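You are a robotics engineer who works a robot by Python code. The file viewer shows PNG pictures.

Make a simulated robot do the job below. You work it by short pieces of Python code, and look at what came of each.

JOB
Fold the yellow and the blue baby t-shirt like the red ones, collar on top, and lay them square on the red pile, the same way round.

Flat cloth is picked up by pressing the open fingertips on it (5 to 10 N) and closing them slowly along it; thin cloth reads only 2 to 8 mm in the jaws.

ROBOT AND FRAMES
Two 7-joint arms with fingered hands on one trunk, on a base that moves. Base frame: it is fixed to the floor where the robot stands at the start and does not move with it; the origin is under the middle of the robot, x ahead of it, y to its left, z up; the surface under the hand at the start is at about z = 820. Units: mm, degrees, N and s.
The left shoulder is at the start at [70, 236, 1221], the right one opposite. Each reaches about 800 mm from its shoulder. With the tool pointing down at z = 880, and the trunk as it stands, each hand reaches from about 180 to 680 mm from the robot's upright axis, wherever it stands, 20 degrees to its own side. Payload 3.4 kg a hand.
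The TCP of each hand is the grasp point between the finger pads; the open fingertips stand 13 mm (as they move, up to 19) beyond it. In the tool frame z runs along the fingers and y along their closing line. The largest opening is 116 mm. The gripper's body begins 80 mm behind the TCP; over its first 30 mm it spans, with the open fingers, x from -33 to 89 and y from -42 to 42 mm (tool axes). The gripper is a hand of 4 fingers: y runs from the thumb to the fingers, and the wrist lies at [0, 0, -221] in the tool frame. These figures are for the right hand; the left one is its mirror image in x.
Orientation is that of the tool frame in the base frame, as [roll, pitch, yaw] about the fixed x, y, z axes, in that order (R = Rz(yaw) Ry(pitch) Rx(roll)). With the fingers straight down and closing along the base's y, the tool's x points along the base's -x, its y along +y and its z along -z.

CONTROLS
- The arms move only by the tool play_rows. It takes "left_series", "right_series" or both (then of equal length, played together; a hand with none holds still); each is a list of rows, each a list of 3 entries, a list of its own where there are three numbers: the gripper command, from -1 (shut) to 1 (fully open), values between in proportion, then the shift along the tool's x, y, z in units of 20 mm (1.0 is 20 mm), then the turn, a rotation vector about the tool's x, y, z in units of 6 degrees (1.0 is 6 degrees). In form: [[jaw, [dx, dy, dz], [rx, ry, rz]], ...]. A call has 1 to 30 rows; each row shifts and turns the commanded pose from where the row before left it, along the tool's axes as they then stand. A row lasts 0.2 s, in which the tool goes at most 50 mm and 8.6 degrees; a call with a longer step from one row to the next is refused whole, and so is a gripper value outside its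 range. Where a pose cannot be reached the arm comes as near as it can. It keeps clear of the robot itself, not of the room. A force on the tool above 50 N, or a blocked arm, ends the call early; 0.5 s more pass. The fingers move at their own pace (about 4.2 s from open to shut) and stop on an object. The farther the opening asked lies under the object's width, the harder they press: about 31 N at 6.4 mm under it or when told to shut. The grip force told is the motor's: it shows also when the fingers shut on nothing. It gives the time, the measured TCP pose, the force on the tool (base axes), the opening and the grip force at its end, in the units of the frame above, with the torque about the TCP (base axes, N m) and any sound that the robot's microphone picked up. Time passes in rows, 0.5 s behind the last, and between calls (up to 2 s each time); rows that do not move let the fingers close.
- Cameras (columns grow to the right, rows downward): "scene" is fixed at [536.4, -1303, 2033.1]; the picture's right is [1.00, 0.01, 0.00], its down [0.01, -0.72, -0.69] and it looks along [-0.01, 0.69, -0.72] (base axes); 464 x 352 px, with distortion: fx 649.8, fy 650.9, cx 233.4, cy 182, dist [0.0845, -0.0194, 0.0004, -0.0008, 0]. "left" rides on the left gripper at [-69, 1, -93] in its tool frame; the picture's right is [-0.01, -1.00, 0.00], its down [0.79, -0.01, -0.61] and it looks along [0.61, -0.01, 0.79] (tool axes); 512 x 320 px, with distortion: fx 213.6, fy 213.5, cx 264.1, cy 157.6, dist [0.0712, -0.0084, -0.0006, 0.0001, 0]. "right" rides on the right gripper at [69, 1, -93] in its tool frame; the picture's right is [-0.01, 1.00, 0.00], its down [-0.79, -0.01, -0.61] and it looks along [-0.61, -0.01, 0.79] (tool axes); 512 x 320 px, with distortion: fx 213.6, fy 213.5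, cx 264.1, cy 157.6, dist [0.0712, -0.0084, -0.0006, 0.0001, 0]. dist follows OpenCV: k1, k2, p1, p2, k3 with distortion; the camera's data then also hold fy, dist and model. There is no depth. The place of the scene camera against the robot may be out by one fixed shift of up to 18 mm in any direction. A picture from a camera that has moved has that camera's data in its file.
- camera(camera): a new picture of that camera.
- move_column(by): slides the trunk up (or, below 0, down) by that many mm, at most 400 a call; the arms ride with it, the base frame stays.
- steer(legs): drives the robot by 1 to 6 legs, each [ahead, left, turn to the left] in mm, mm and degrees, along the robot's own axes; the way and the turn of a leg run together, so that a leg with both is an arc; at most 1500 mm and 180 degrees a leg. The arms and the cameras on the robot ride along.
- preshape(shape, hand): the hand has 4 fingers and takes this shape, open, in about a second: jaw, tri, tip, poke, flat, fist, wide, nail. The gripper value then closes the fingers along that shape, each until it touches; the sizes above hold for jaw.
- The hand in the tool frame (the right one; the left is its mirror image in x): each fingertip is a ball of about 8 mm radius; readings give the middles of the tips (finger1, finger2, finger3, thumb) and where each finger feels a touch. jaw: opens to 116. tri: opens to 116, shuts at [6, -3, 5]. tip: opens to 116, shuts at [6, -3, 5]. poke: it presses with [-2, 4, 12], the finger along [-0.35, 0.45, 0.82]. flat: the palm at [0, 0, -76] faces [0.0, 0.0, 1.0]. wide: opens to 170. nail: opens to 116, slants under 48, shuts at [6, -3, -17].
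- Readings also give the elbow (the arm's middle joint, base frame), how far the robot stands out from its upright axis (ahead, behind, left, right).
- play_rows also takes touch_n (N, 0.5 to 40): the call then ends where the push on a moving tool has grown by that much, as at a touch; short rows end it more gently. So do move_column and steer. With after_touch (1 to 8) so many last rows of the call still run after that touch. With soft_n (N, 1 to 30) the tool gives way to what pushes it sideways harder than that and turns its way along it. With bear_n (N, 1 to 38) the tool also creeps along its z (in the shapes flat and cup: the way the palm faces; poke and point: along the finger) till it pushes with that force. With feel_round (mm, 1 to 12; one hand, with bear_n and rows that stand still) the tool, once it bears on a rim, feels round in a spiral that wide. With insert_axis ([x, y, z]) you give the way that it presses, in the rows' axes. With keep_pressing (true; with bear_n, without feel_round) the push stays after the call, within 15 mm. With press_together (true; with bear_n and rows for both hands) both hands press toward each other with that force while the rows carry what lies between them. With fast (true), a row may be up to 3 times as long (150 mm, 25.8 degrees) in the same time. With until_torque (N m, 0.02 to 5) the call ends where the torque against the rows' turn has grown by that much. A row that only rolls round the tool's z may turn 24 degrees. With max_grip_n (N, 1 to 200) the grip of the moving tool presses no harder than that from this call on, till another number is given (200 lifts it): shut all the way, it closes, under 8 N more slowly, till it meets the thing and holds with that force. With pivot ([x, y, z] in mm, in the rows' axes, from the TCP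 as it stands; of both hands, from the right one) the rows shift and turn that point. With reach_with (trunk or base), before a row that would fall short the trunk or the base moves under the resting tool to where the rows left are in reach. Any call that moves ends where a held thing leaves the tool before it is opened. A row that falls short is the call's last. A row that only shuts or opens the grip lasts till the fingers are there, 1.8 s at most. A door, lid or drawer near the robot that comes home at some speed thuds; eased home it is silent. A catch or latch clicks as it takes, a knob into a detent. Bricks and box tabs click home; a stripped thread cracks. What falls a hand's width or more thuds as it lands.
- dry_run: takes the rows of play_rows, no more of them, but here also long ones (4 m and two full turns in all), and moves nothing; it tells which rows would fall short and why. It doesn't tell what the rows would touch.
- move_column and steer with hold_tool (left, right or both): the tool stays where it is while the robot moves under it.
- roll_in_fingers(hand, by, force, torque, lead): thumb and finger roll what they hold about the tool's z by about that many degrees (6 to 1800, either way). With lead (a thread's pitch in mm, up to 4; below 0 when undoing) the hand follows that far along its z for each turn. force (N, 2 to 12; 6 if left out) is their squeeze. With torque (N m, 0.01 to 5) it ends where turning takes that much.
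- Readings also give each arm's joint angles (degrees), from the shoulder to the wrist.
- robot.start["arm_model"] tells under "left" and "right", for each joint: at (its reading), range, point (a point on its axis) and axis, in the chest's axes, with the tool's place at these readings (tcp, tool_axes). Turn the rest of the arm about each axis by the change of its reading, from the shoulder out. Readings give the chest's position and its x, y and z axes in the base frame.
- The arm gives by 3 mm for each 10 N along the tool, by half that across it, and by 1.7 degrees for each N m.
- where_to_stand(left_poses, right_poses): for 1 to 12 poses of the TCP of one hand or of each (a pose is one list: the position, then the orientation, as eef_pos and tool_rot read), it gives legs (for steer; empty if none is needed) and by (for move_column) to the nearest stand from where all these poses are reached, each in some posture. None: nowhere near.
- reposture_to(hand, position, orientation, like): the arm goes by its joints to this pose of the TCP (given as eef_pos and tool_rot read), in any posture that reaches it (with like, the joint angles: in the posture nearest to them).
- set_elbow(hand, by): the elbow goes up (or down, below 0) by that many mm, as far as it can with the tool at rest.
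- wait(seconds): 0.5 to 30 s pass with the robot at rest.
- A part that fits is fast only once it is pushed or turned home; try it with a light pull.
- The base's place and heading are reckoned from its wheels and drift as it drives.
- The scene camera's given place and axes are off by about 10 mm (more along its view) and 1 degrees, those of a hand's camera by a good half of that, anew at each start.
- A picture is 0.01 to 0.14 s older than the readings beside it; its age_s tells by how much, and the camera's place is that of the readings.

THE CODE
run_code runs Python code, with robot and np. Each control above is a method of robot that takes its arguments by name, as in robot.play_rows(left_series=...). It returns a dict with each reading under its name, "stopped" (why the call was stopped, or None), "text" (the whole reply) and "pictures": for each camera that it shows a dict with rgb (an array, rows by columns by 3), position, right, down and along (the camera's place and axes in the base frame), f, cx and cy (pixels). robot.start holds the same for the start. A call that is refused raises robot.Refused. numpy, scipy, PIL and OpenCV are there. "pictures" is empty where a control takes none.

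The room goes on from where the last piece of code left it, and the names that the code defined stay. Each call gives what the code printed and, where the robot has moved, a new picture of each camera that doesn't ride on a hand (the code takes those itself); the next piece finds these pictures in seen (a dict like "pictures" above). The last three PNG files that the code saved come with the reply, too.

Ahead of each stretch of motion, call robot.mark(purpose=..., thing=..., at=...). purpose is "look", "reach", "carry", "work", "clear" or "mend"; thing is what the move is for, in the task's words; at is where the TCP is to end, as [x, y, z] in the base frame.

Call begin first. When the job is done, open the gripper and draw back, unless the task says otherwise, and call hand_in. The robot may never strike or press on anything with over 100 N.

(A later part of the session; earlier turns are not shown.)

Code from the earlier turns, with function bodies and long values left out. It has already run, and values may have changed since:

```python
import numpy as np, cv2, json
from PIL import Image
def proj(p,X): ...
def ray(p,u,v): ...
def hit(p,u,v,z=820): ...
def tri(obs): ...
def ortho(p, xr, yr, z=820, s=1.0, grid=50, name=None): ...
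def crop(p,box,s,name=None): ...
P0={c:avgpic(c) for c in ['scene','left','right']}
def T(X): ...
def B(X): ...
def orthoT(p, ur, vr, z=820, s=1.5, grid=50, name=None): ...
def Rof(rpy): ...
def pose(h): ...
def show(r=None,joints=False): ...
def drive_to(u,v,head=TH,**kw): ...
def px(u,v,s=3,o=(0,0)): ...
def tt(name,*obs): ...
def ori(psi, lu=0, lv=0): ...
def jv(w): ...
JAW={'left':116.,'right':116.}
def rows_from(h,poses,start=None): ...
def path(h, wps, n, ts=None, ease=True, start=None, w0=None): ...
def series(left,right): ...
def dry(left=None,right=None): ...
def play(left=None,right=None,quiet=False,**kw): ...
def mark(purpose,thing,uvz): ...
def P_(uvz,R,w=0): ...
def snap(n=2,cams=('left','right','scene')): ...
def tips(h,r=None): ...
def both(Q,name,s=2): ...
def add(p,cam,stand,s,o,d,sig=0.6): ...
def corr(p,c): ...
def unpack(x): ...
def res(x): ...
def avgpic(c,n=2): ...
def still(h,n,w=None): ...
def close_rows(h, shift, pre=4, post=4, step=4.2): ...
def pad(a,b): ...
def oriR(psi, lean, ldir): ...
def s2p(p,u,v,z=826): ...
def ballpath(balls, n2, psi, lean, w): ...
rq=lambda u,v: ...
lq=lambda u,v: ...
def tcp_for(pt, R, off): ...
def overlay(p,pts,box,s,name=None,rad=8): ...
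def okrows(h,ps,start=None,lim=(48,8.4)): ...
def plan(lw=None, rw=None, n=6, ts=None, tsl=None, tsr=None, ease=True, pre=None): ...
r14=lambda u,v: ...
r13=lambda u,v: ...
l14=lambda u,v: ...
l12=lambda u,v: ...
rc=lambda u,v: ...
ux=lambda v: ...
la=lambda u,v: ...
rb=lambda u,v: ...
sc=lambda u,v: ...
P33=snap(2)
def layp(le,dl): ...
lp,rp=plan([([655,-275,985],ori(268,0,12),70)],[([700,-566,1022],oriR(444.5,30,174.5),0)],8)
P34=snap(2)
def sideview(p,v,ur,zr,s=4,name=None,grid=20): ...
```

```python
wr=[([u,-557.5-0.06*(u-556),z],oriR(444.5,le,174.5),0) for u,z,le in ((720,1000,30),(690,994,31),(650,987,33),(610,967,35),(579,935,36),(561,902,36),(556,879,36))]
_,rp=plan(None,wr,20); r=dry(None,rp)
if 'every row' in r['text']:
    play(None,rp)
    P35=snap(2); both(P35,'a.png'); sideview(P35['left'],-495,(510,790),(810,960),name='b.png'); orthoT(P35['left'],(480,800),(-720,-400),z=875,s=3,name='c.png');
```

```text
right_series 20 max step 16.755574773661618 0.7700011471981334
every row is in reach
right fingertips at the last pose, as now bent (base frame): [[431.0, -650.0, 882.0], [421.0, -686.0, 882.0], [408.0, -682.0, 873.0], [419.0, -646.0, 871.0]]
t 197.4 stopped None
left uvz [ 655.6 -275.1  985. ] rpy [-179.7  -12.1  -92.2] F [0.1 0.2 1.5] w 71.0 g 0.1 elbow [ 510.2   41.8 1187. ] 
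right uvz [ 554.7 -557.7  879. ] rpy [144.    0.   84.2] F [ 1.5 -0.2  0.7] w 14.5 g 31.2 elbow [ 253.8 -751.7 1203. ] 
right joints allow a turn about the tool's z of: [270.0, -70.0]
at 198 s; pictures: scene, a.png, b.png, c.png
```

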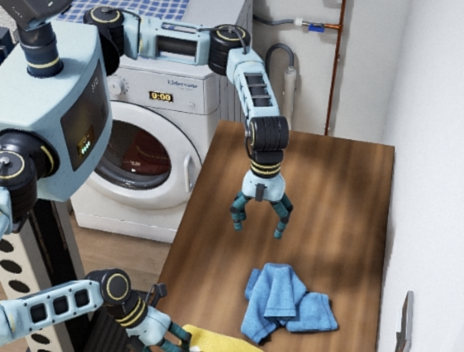

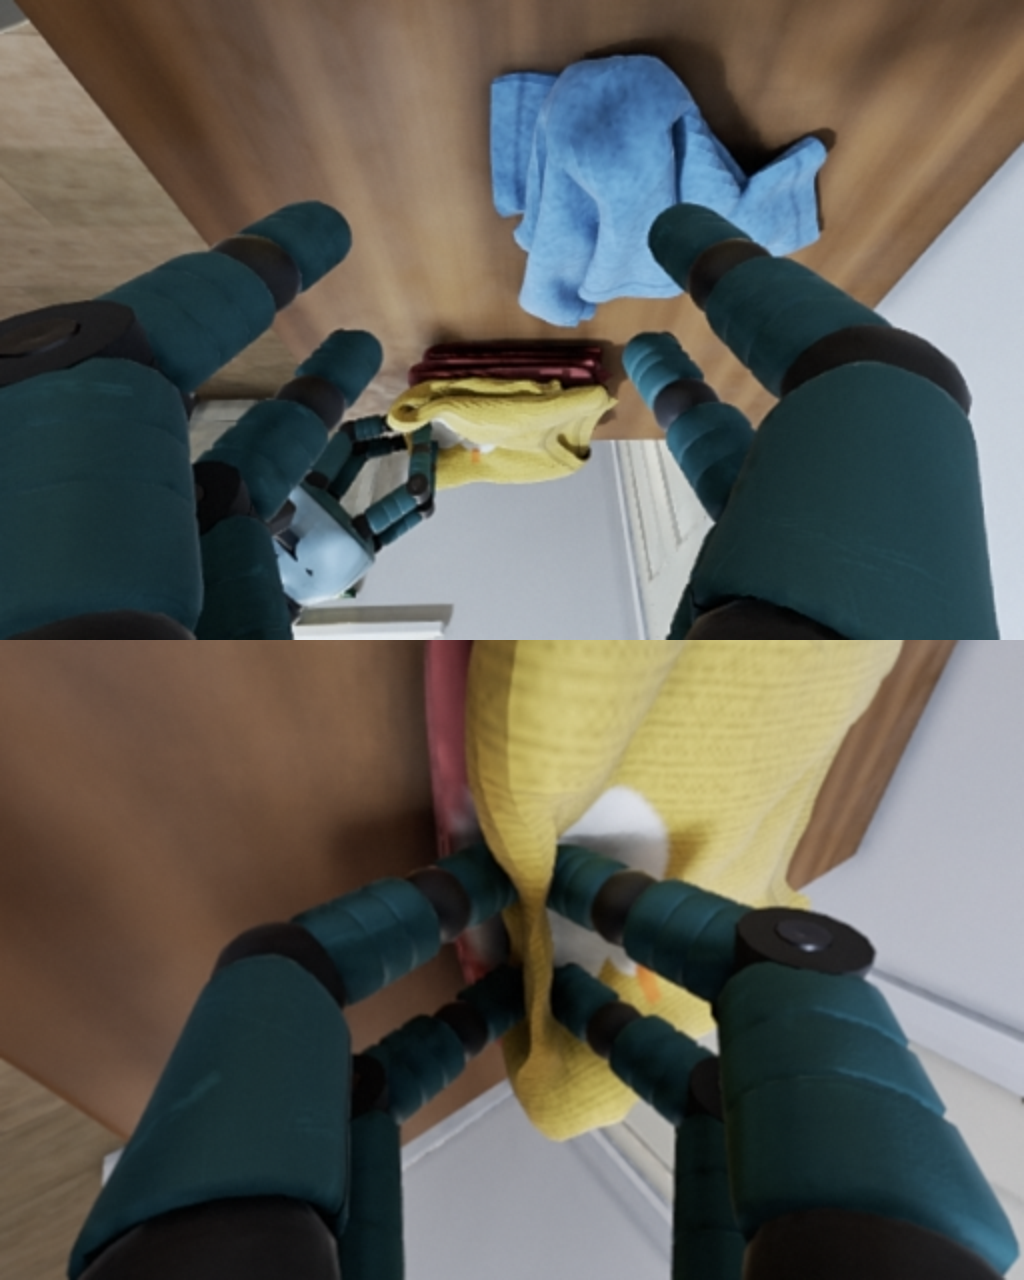

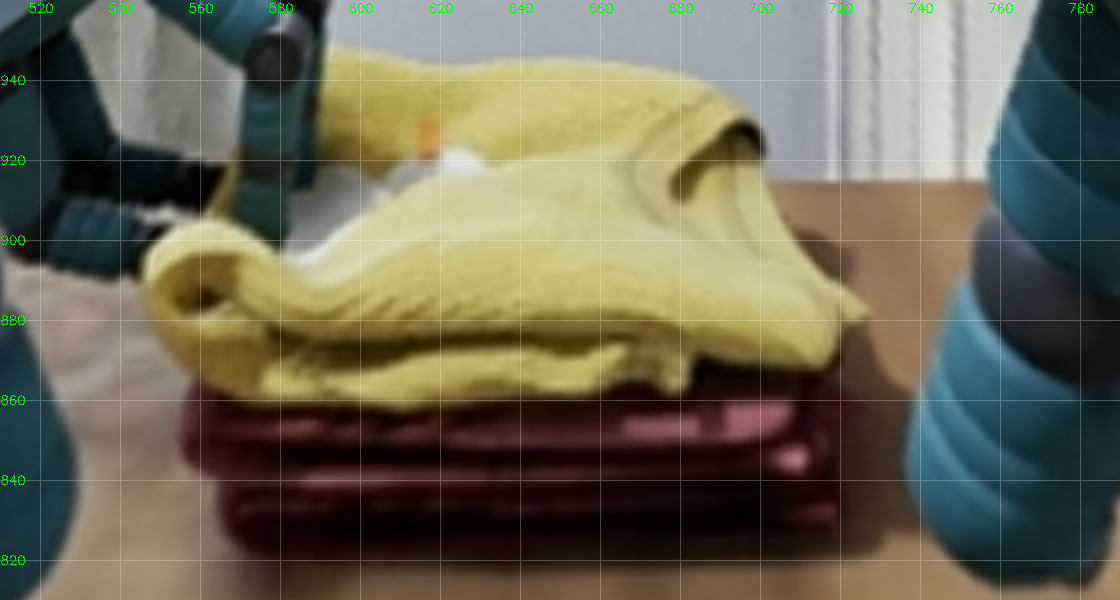

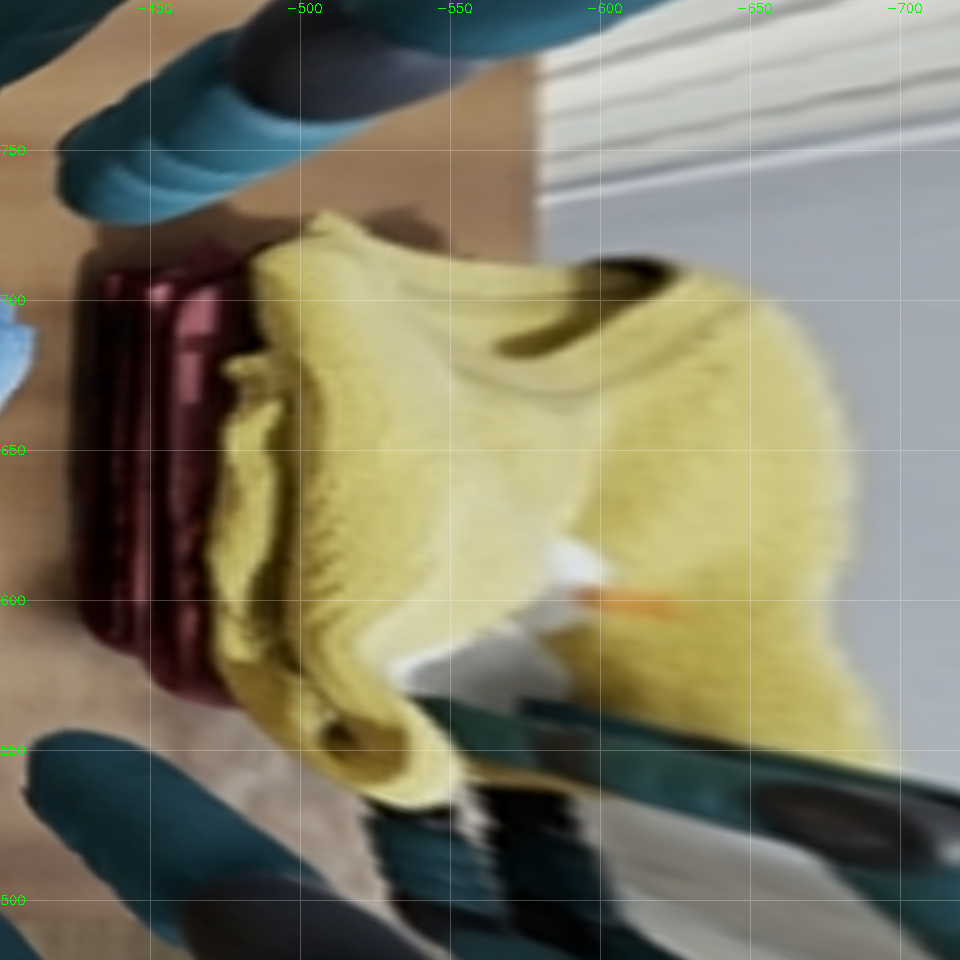

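```python
pr=T(pose('right')[0])
mark('clear','yellow t-shirt on the pile',[560,-555,1010])
r0=path('right',[(pr+[-3,0,4],None,38)],7,ease=False)
_,rp=plan(None,[(pr+[-14,0,45],oriR(440,30,174.5),40),([565,-545,1010],ori(385,-5,0),60)],10,ts=[0.3,1],pre=(None,r0))
play(None,rp)
P36=snap(2); both(P36,'a.png'); sideview(P36['left'],-495,(510,790),(810,960),name='b.png'); orthoT(P36['right'],(480,800),(-720,-400),z=880,s=3,name='c.png');
```

```text
t 201.4 stopped None
left uvz [ 655.7 -275.1  985. ] rpy [-179.7  -12.1  -92.2] F [0.3 0.3 1.2] w 71.0 g 0.0 elbow [ 510.2   41.8 1187. ] 
right uvz [ 546.  -557.6  903.3] rpy [147.3  -1.   82.6] F [ 1.3 -0.2 -0.6] w 37.0 g 0.1 elbow [ 236.4 -752.5 1209. ] 
right hand out of reach, approached as far as the arm can: row 11 (row 11: joint 4 at its end (1 is at the shoulder); short by 12.0 mm and 2.0 degrees)
right joints allow a turn about the tool's z of: [280.0, -70.0]
at 201 s; pictures: scene, a.png, b.png, c.png
```

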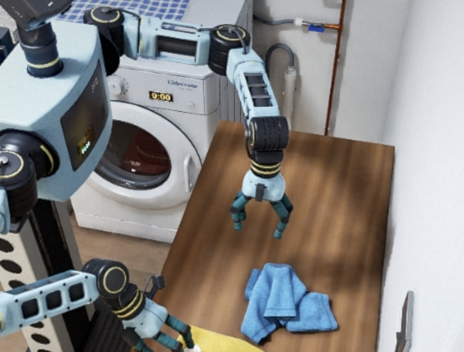

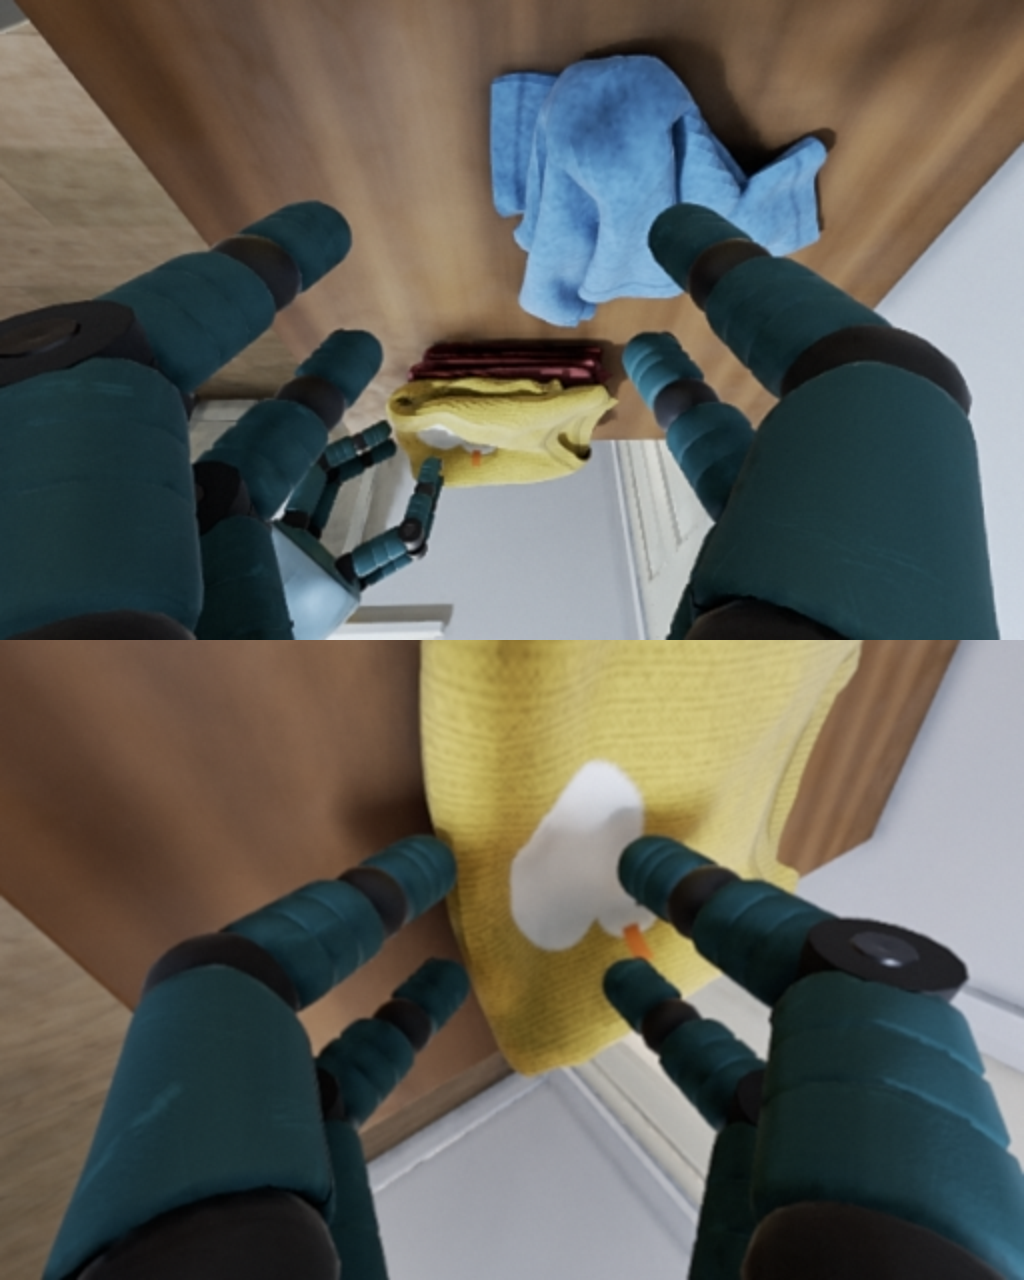

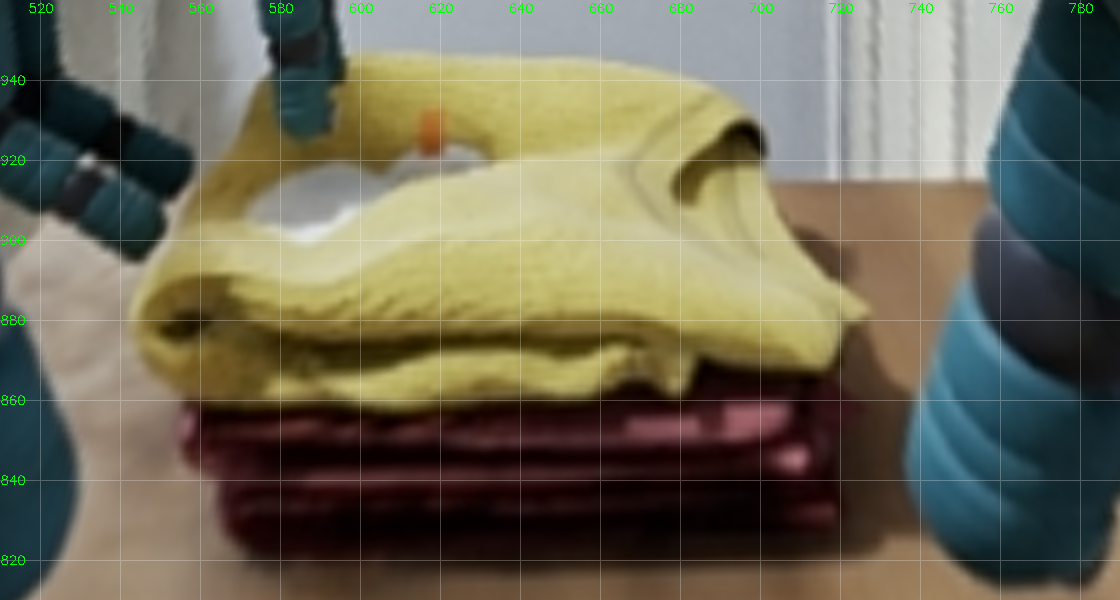

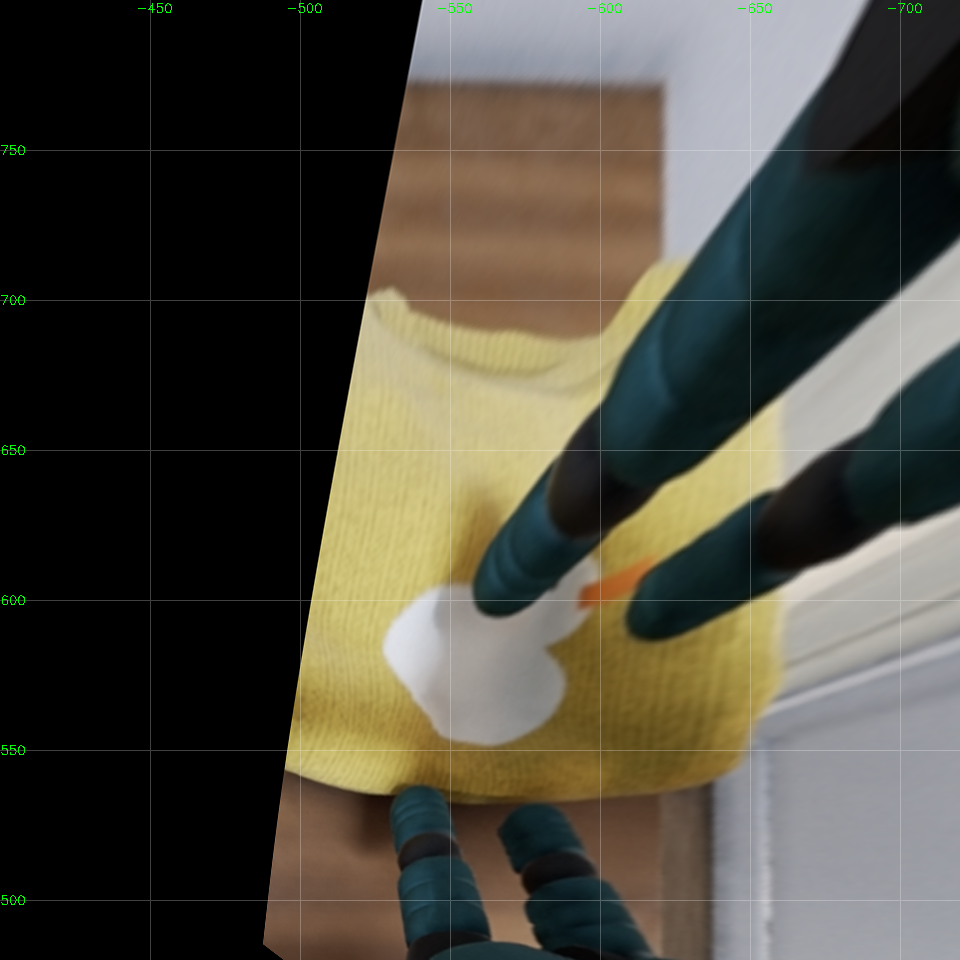

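```python
JAW['right']=38
mark('clear','yellow t-shirt on the pile',[630,-560,1000])
_,rp=plan(None,[([562,-557,945],oriR(438,18,174.5),50),([640,-560,1000],ori(400,0,0),90)],10,ts=[0.35,1])
r=dry(None,rp)
if 'every row' in r['text']:
    play(None,rp)
    P37=snap(2); both(P37,'a.png'); orthoT(P37['right'],(480,800),(-720,-400),z=882,s=3,name='c.png');
```

```text
right_series 10 max step 18.36820263906311 8.379659508602455
every row is in reach
right fingertips at the last pose, as now bent (base frame): [[532.0, -702.0, 995.0], [498.0, -721.0, 995.0], [473.0, -671.0, 995.0], [507.0, -654.0, 995.0]]
t 203.9 stopped None
left uvz [ 655.7 -275.2  985. ] rpy [-179.7  -12.1  -92.2] F [ 0.6 -0.2  1.3] w 71.0 g 0.0 elbow [ 510.2   41.8 1190. ] 
right uvz [ 640.5 -560.2 1000.1] rpy [-179.8    0.1   39.8] F [-0.1 -0.2 -0.3] w 90.1 g 0.0 elbow [ 377.1 -716.8 1235. ] 
right joints allow a turn about the tool's z of: [260.0, -70.0]
at 204 s; pictures: scene, a.png, c.png
```

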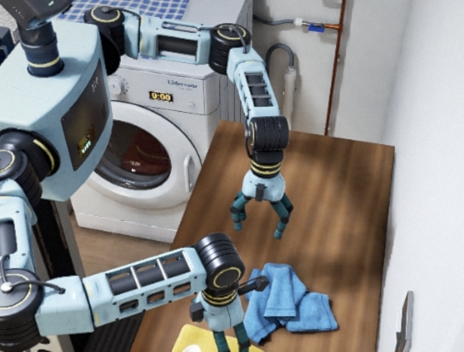

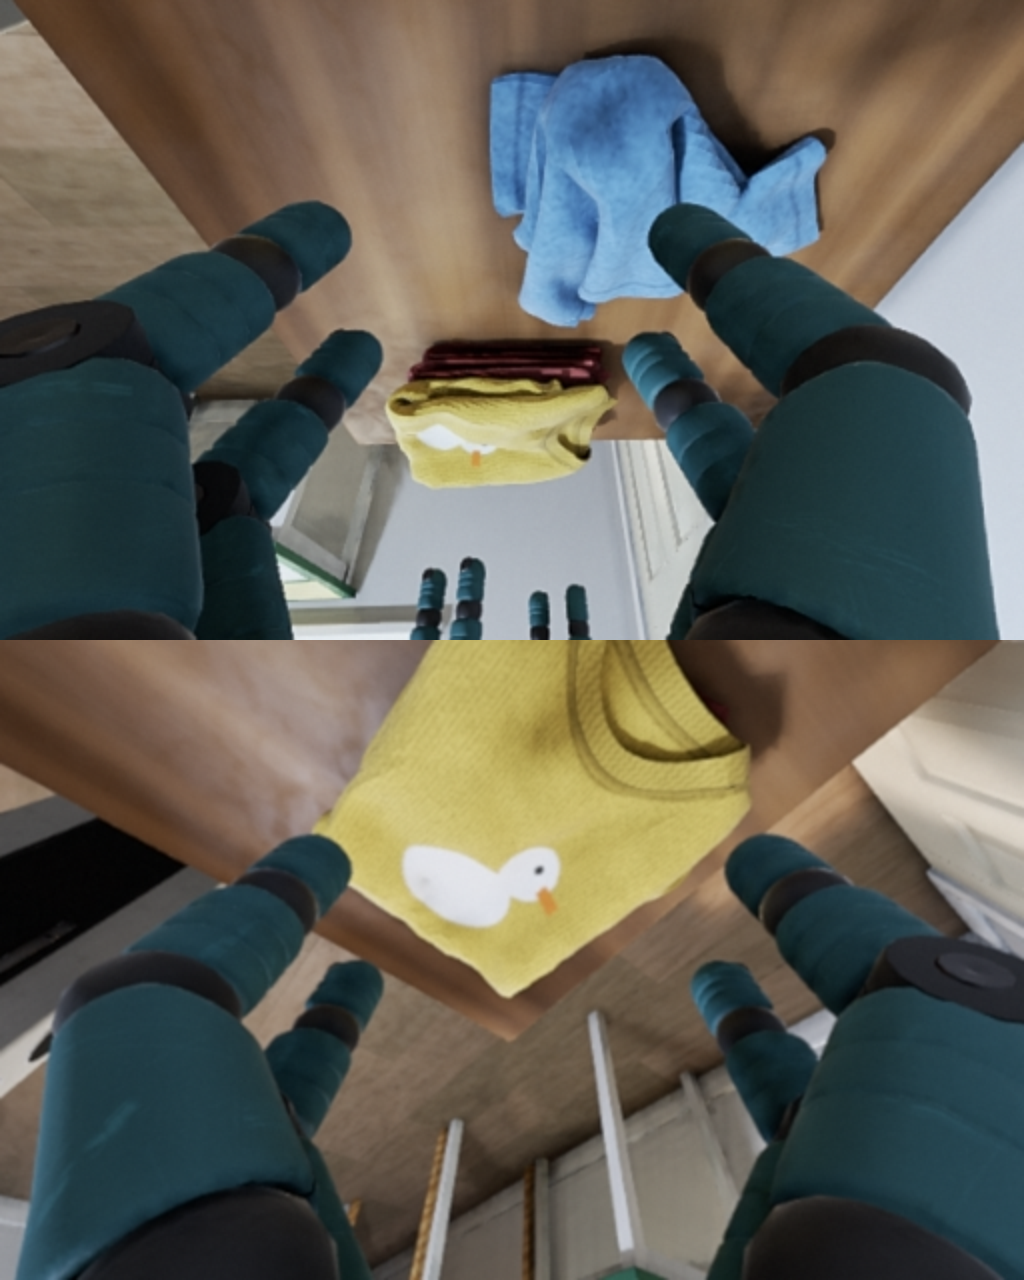

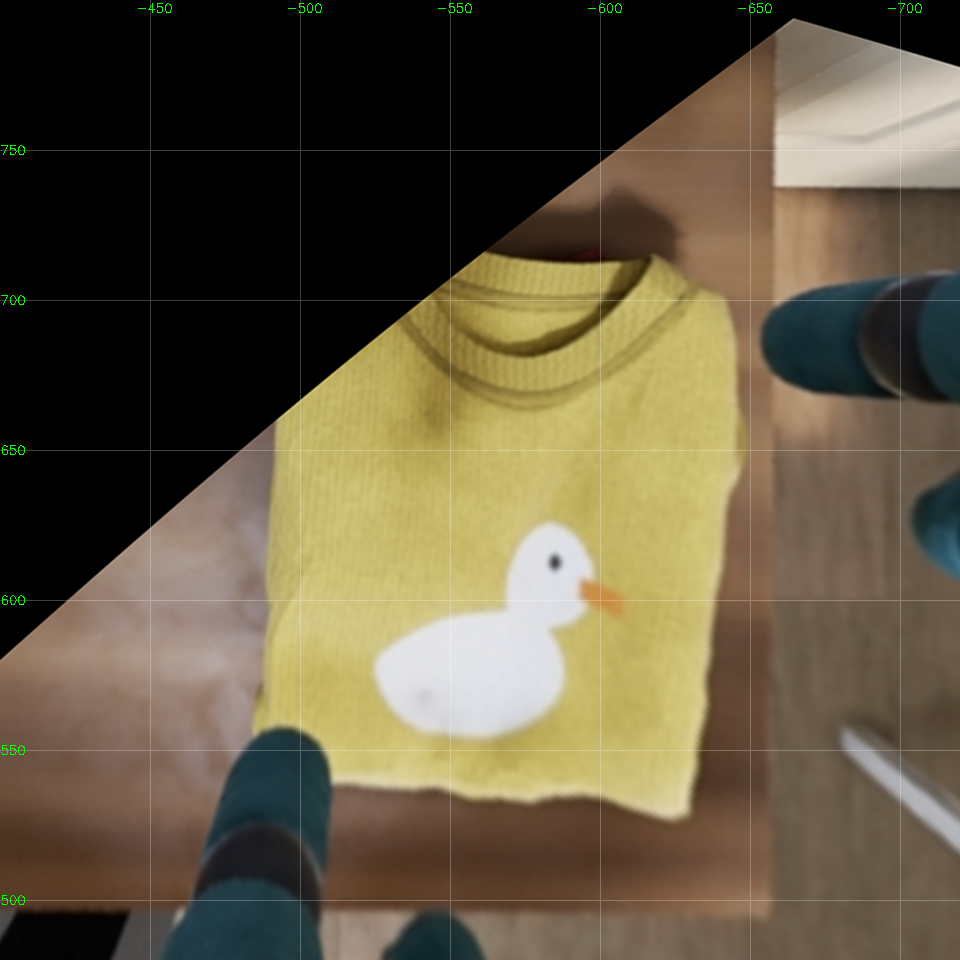

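```python
Lp,Rp=P37['left'],P37['right']
crop(Lp,(185,165,315,250),9,'a.png')
tt('beak tip',(Lp,px(476,465,2)),(Rp,px(551,273,2))); tt('corner nr',(Lp,px(425,486,2)),(Rp,px(508,357,2))); tt('N right',(Lp,px(591,456,2)),(Rp,px(750,108,2))); tt('neck front',(Lp,px(558,440,2)),(Rp,px(612,95,2)))
tt('corner nr',(P36['right'],px(528,435,2)),(Rp,px(508,357,2))); tt('beak',(P36['right'],px(644,318,2)),(Rp,px(551,273,2)))
```

```text
beak tip [ 600.2 -605.2  886.8] [1.4 1.4]
corner nr [ 549.1 -616.4  902.8] [3.3 3.3]
N right [ 716.5 -624.5  871. ] [0.4 0.4]
neck front [ 681.4 -569.3  879.4] [0.1 0.1]
corner nr [ 539.  -621.5  895.2] [0. 0.]
beak [ 600.  -604.2  889.2] [0.3 0.3]
at 204 s; pictures: a.png
```

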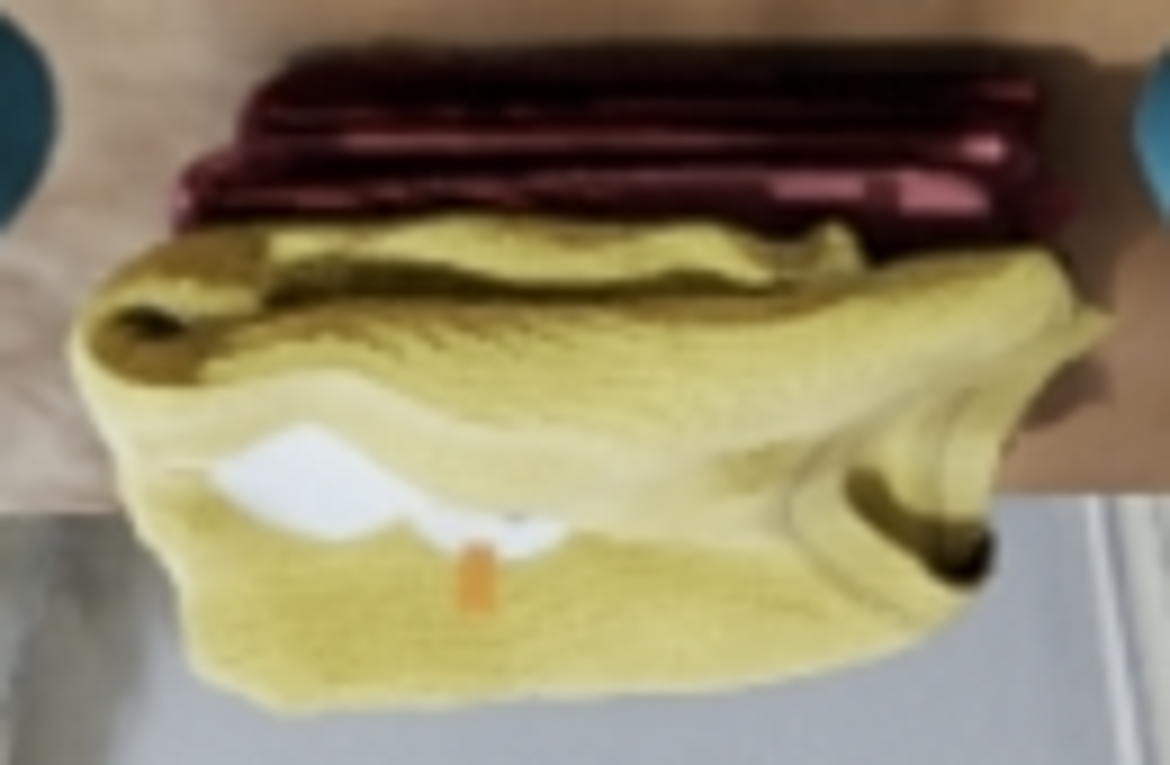

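```python
RP=ori(356.5)
def pat(u,v,z0,z1,w=90,first=False):
    mark('work','pat the shirt flat on the pile',[u,v,z1])
    p=T(pose('right')[0])
    w_=[([u,v,z0],RP,w)] if first else [([p[0]+(u-p[0])*.08,p[1],z0-4],RP,w),([(p[0]+u)/2,(p[1]+v)/2,z0+6],RP,w),([u,v,z0],RP,w)]
    _,rp=plan(None,w_,7); play(None,rp,quiet=True)
    _,rp=plan(None,[([u,v,z1],RP,w)],8,ease=False); return play(None,rp,touch_n=8)
pat(578,-558,915,872,first=True)
P38=snap(1,('left',)); crop(P38['left'],(185,165,315,270),8,'a.png')
pat(652,-565,912,872)
P38=snap(1,('left',)); crop(P38['left'],(185,165,315,270),8,'b.png');
```

```text
right joints allow a turn about the tool's z of: [210.0, -120.0]
t 208.3 stopped stopped in row 8 (right hand): the force on the tool changed by as much as was asked; the commanded pose now lies on the row's line, as far along as the tool got
left uvz [ 655.5 -275.4  984.1] rpy [-179.7  -12.1  -92.2] F [0.2 0.4 1.5] w 71.0 g 0.1 elbow [ 510.2   41.8 1189. ] 
right uvz [ 578.8 -557.9  881.9] rpy [-179.8    0.    -3.6] F [ 0.  -0.5  6. ] w 90.9 g 0.0 elbow [ 346.7 -731.8 1207. ] 
right joints allow a turn about the tool's z of: [210.0, -130.0]
stopped in row 8 (right hand): the force on the tool changed by as much as was asked; the commanded pose now lies on the row's line, as far along as the tool got
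right joints allow a turn about the tool's z of: [220.0, -120.0]
t 212.6 stopped stopped in row 8 (right hand): the force on the tool changed by as much as was asked; the commanded pose now lies on the row's line, as far along as the tool got
left uvz [ 655.7 -275.4  984.9] rpy [-179.7  -12.1  -92.2] F [0.2 0.1 1.5] w 71.0 g 0.0 elbow [ 510.2   41.8 1190. ] 
right uvz [ 652.9 -564.4  883. ] rpy [-179.8   -0.4   -3.2] F [-0.5 -0.2  4.4] w 89.7 g 0.1 elbow [ 394.9 -704.6 1201. ] 
right joints allow a turn about the tool's z of: [220.0, -120.0]
stopped in row 8 (right hand): the force on the tool changed by as much as was asked; the commanded pose now lies on the row's line, as far along as the tool got
at 213 s; pictures: scene, a.png, b.png
```

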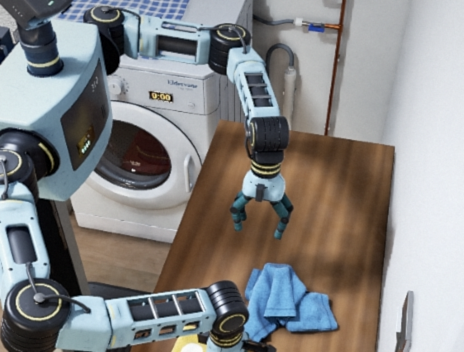

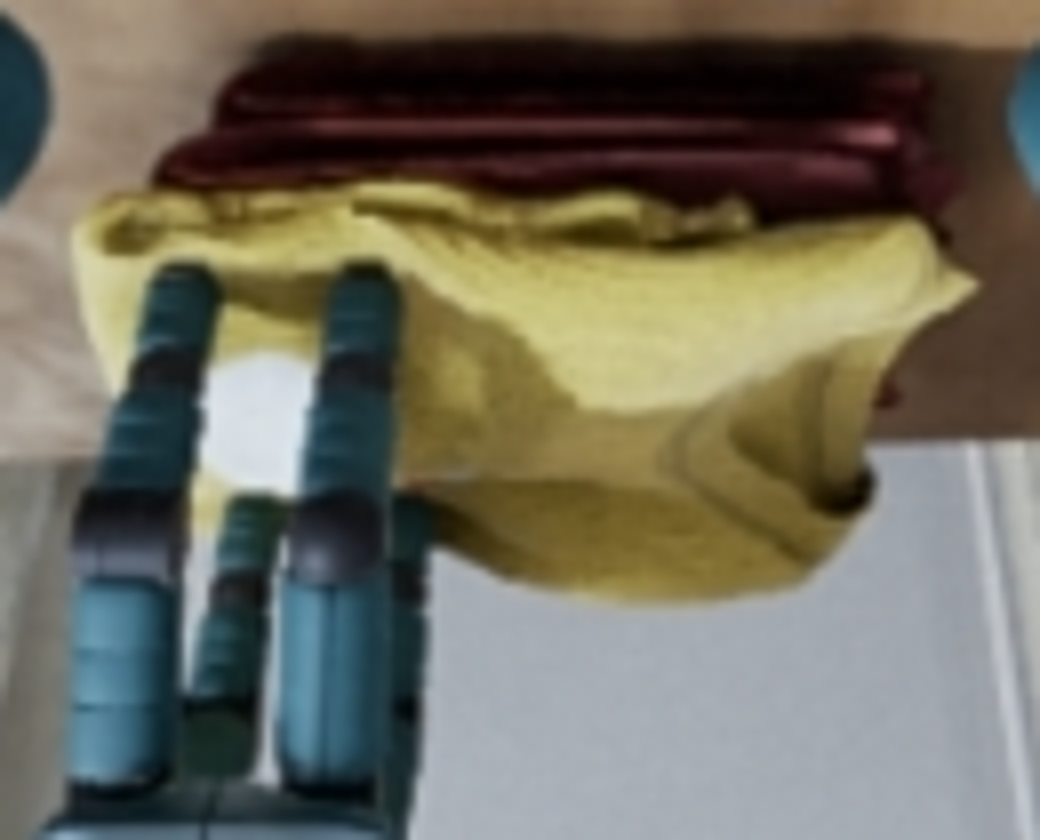

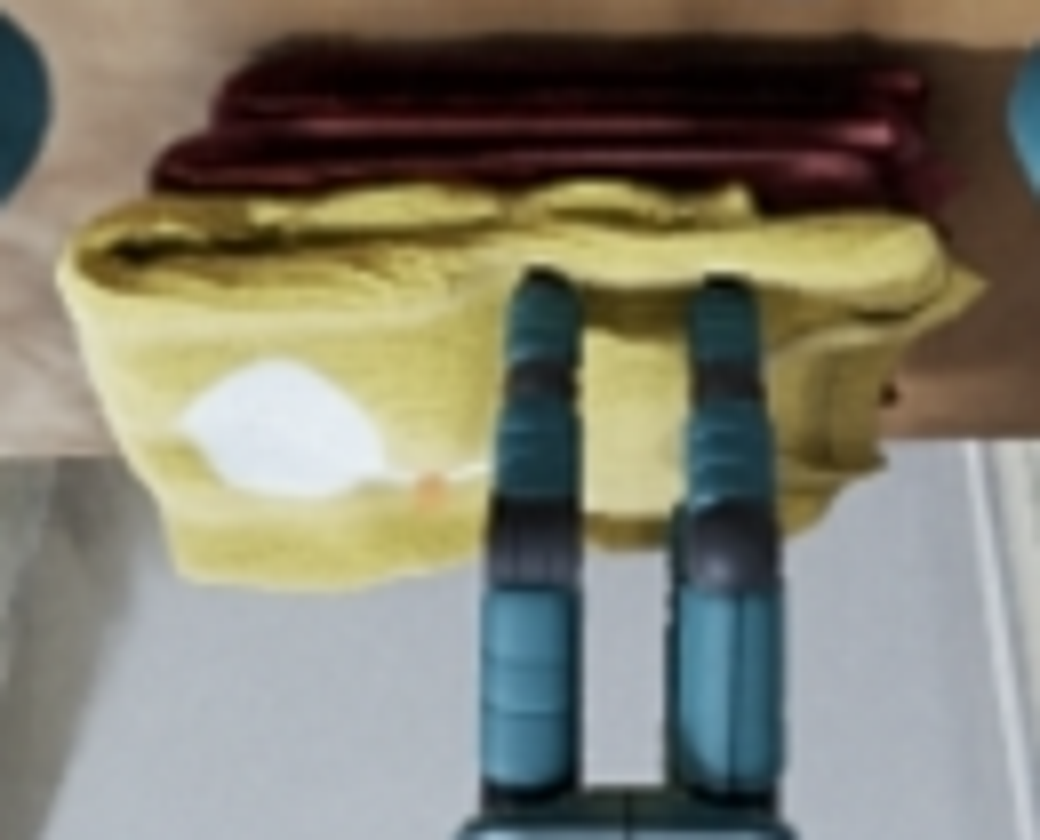

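```python
mark('reach','blue t-shirt',[715,-455,965])
p=T(pose('right')[0])
_,rp=plan(None,[(p+[0,0,45],RP,90),([690,-500,975],ori(310),90),([715,-455,965],ori(275,0,-12),90)],12,ts=[0.22,0.62,1])
r=dry(None,rp)
if 'every row' in r['text']:
    play(None,rp)
    P39=snap(4); both(P39,'a.png'); crop(P39['left'],(230,15,430,175),7,'b.png'); crop(P39['right'],(120,40,400,270),5,'c.png')
```

```text
right_series 19 max step 18.909632758556288 8.033206374821466
every row is in reach
right fingertips at the last pose, as now bent (base frame): [[543.0, -611.0, 953.0], [548.0, -574.0, 961.0], [653.0, -589.0, 962.0], [648.0, -625.0, 955.0]]
t 216.9 stopped None
left uvz [ 656.  -275.1  984.9] rpy [-179.7  -12.2  -92.2] F [0.5 0.3 1. ] w 71.0 g 0.0 elbow [ 510.2   41.8 1191. ] 
right uvz [ 714.5 -454.6  962.4] rpy [-179.3   11.8  -85.2] F [0.2 0.1 0.2] w 89.8 g 0.1 elbow [ 451.4 -655.  1212. ] 
right joints allow a turn about the tool's z of: [140.0, -200.0]
at 217 s; pictures: scene, a.png, b.png, c.png
```

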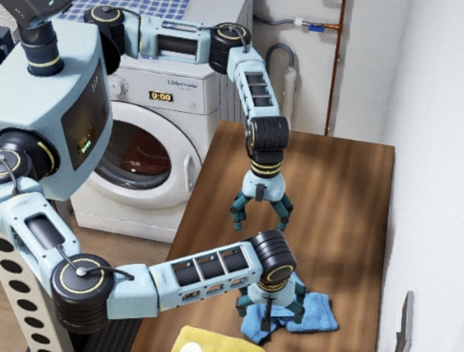

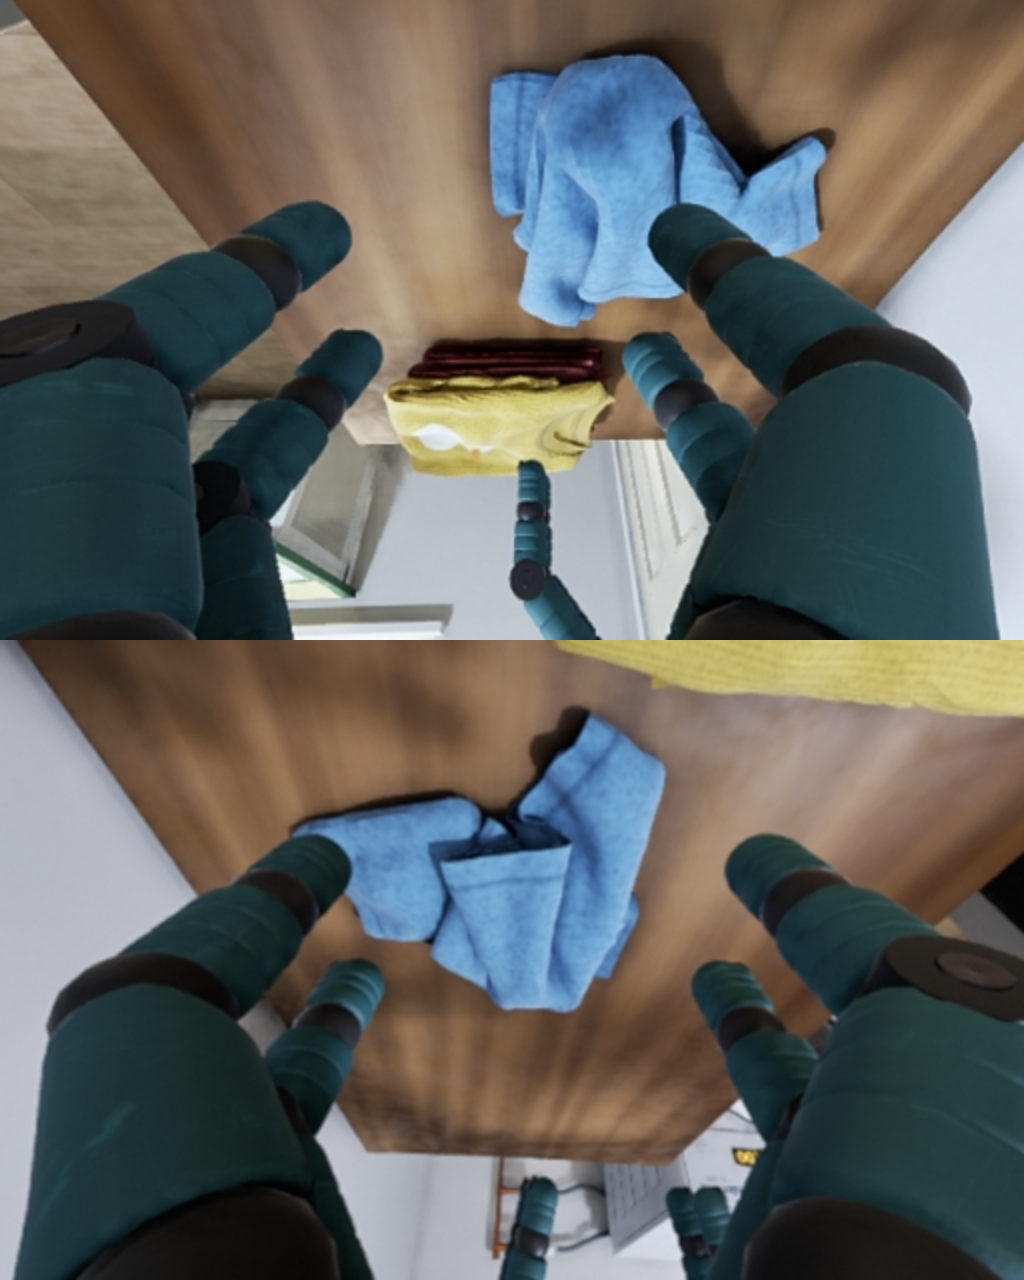

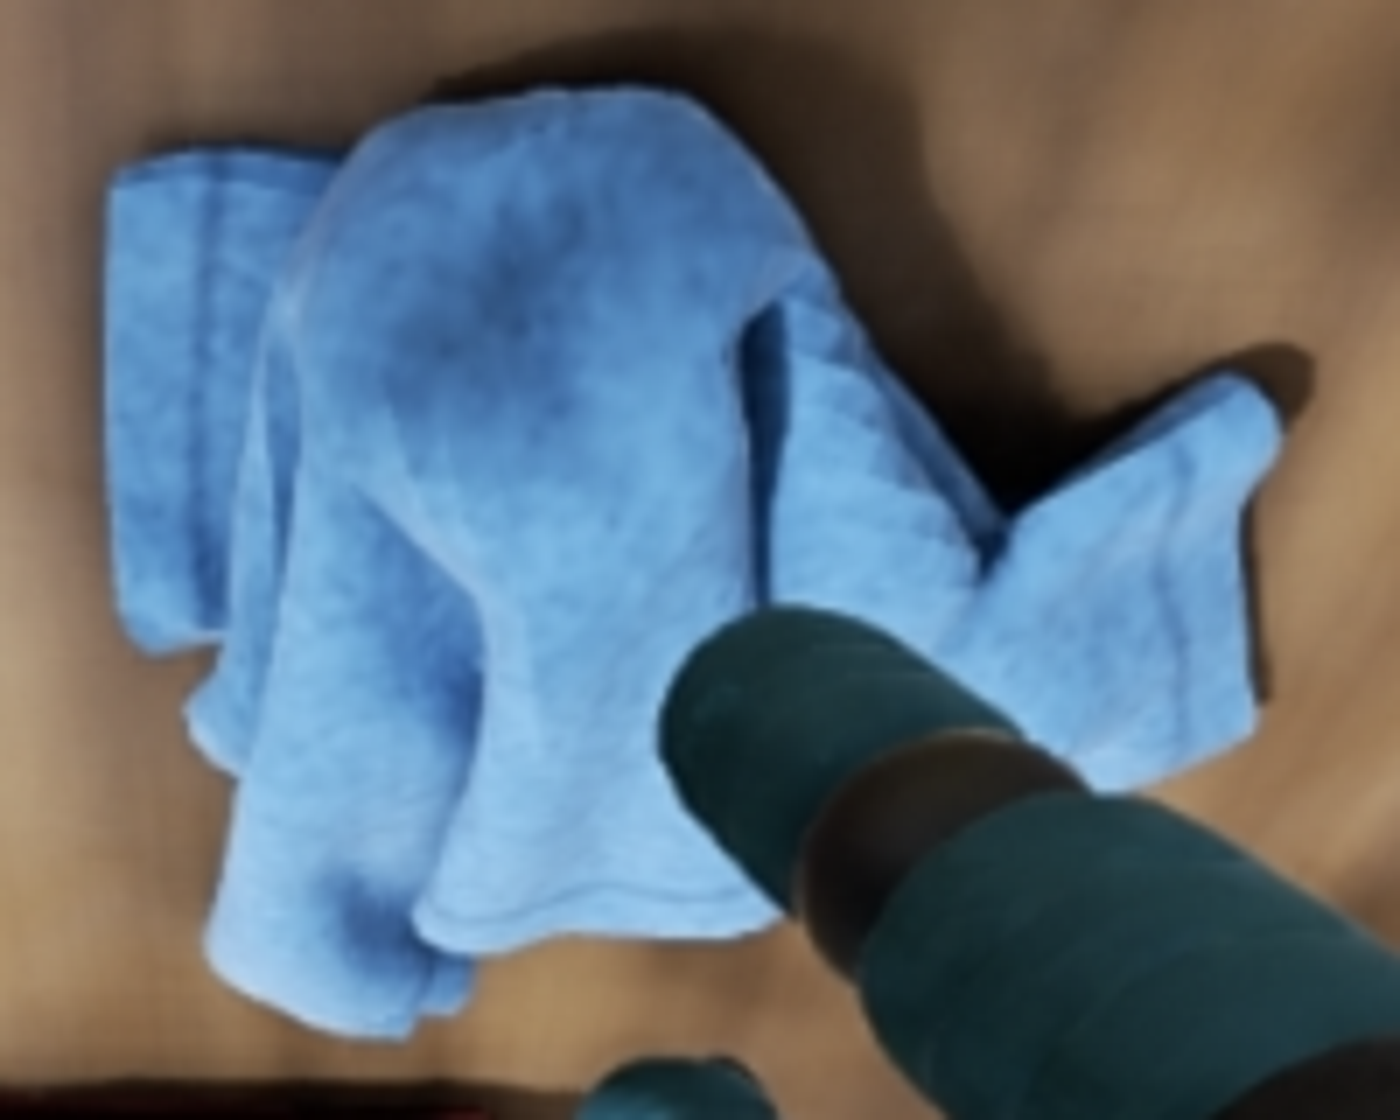

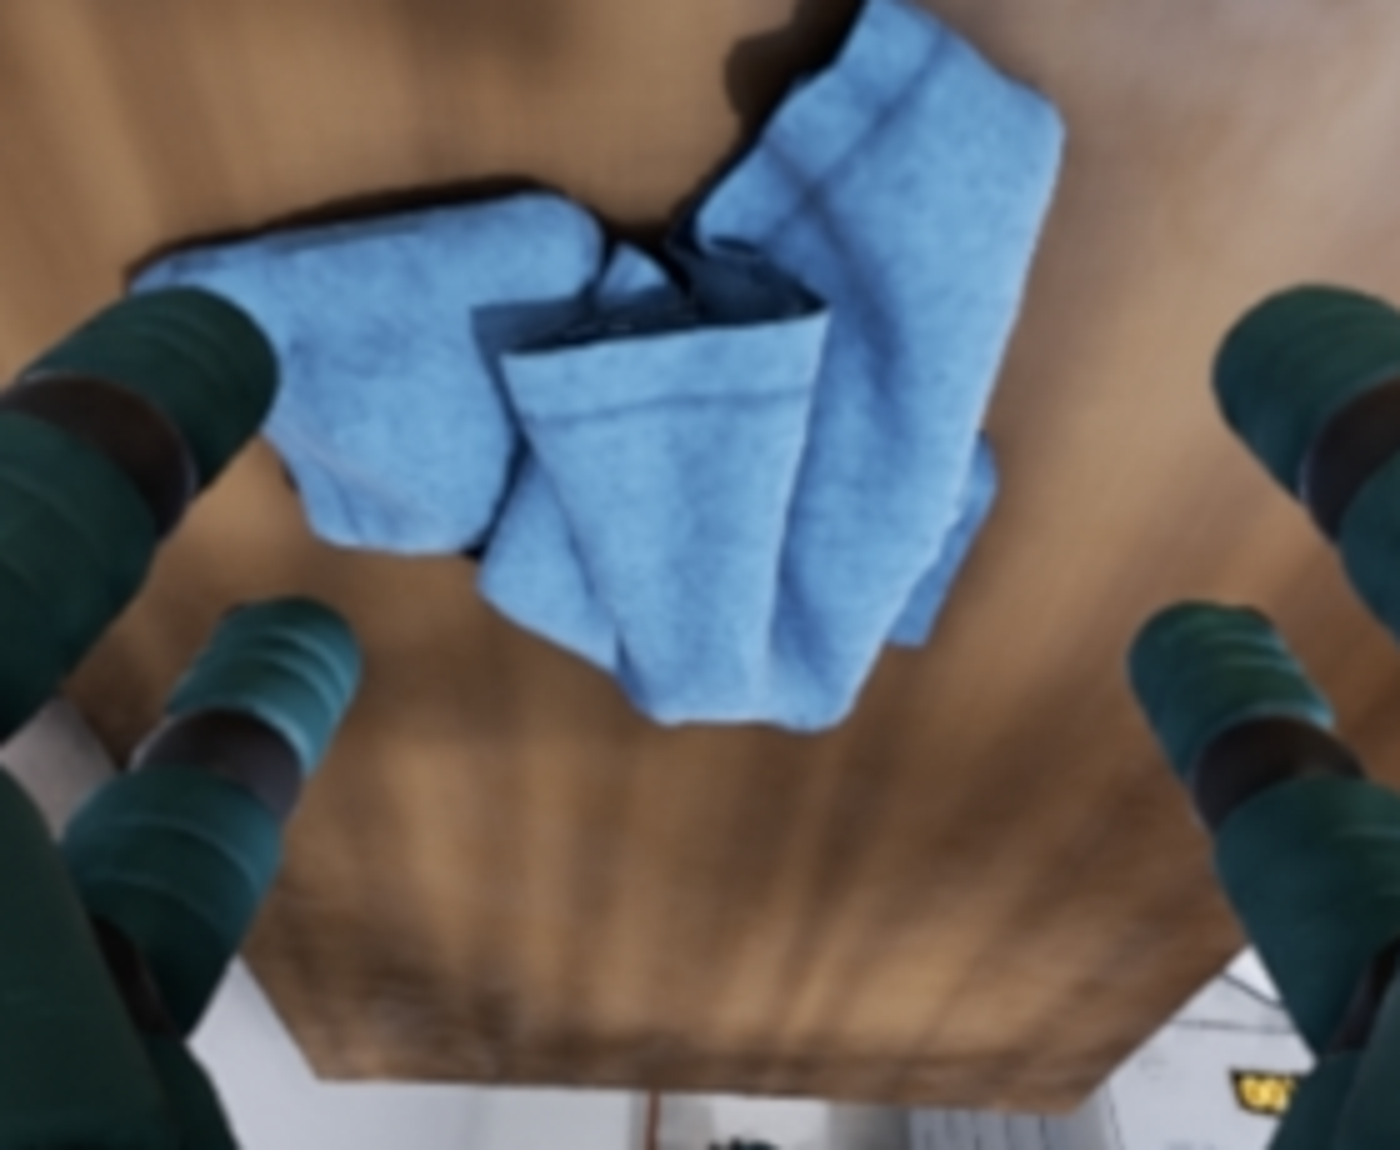

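```python
def enh(p,box,s,name=None,sig=4,k=2.6):
    g=p['rgb'].astype(np.float32); l=np.log(g.mean(2)+8); hp=l-cv2.GaussianBlur(l,(0,0),sig)
    o=np.clip(g*np.exp(k*hp)[...,None]*0.85,0,255).astype(np.uint8); q=dict(p); q['rgb']=o
    return crop(q,box,s,name)
Q=snap(10,('left','right'))
enh(Q['right'],(135,25,345,195),7,'a.png'); enh(Q['left'],(230,15,430,175),7,'b.png'); enh(P0['scene'],(235,255,345,350),12,'c.png',sig=3);
```

```text
at 217 s; pictures: a.png, b.png, c.png
```

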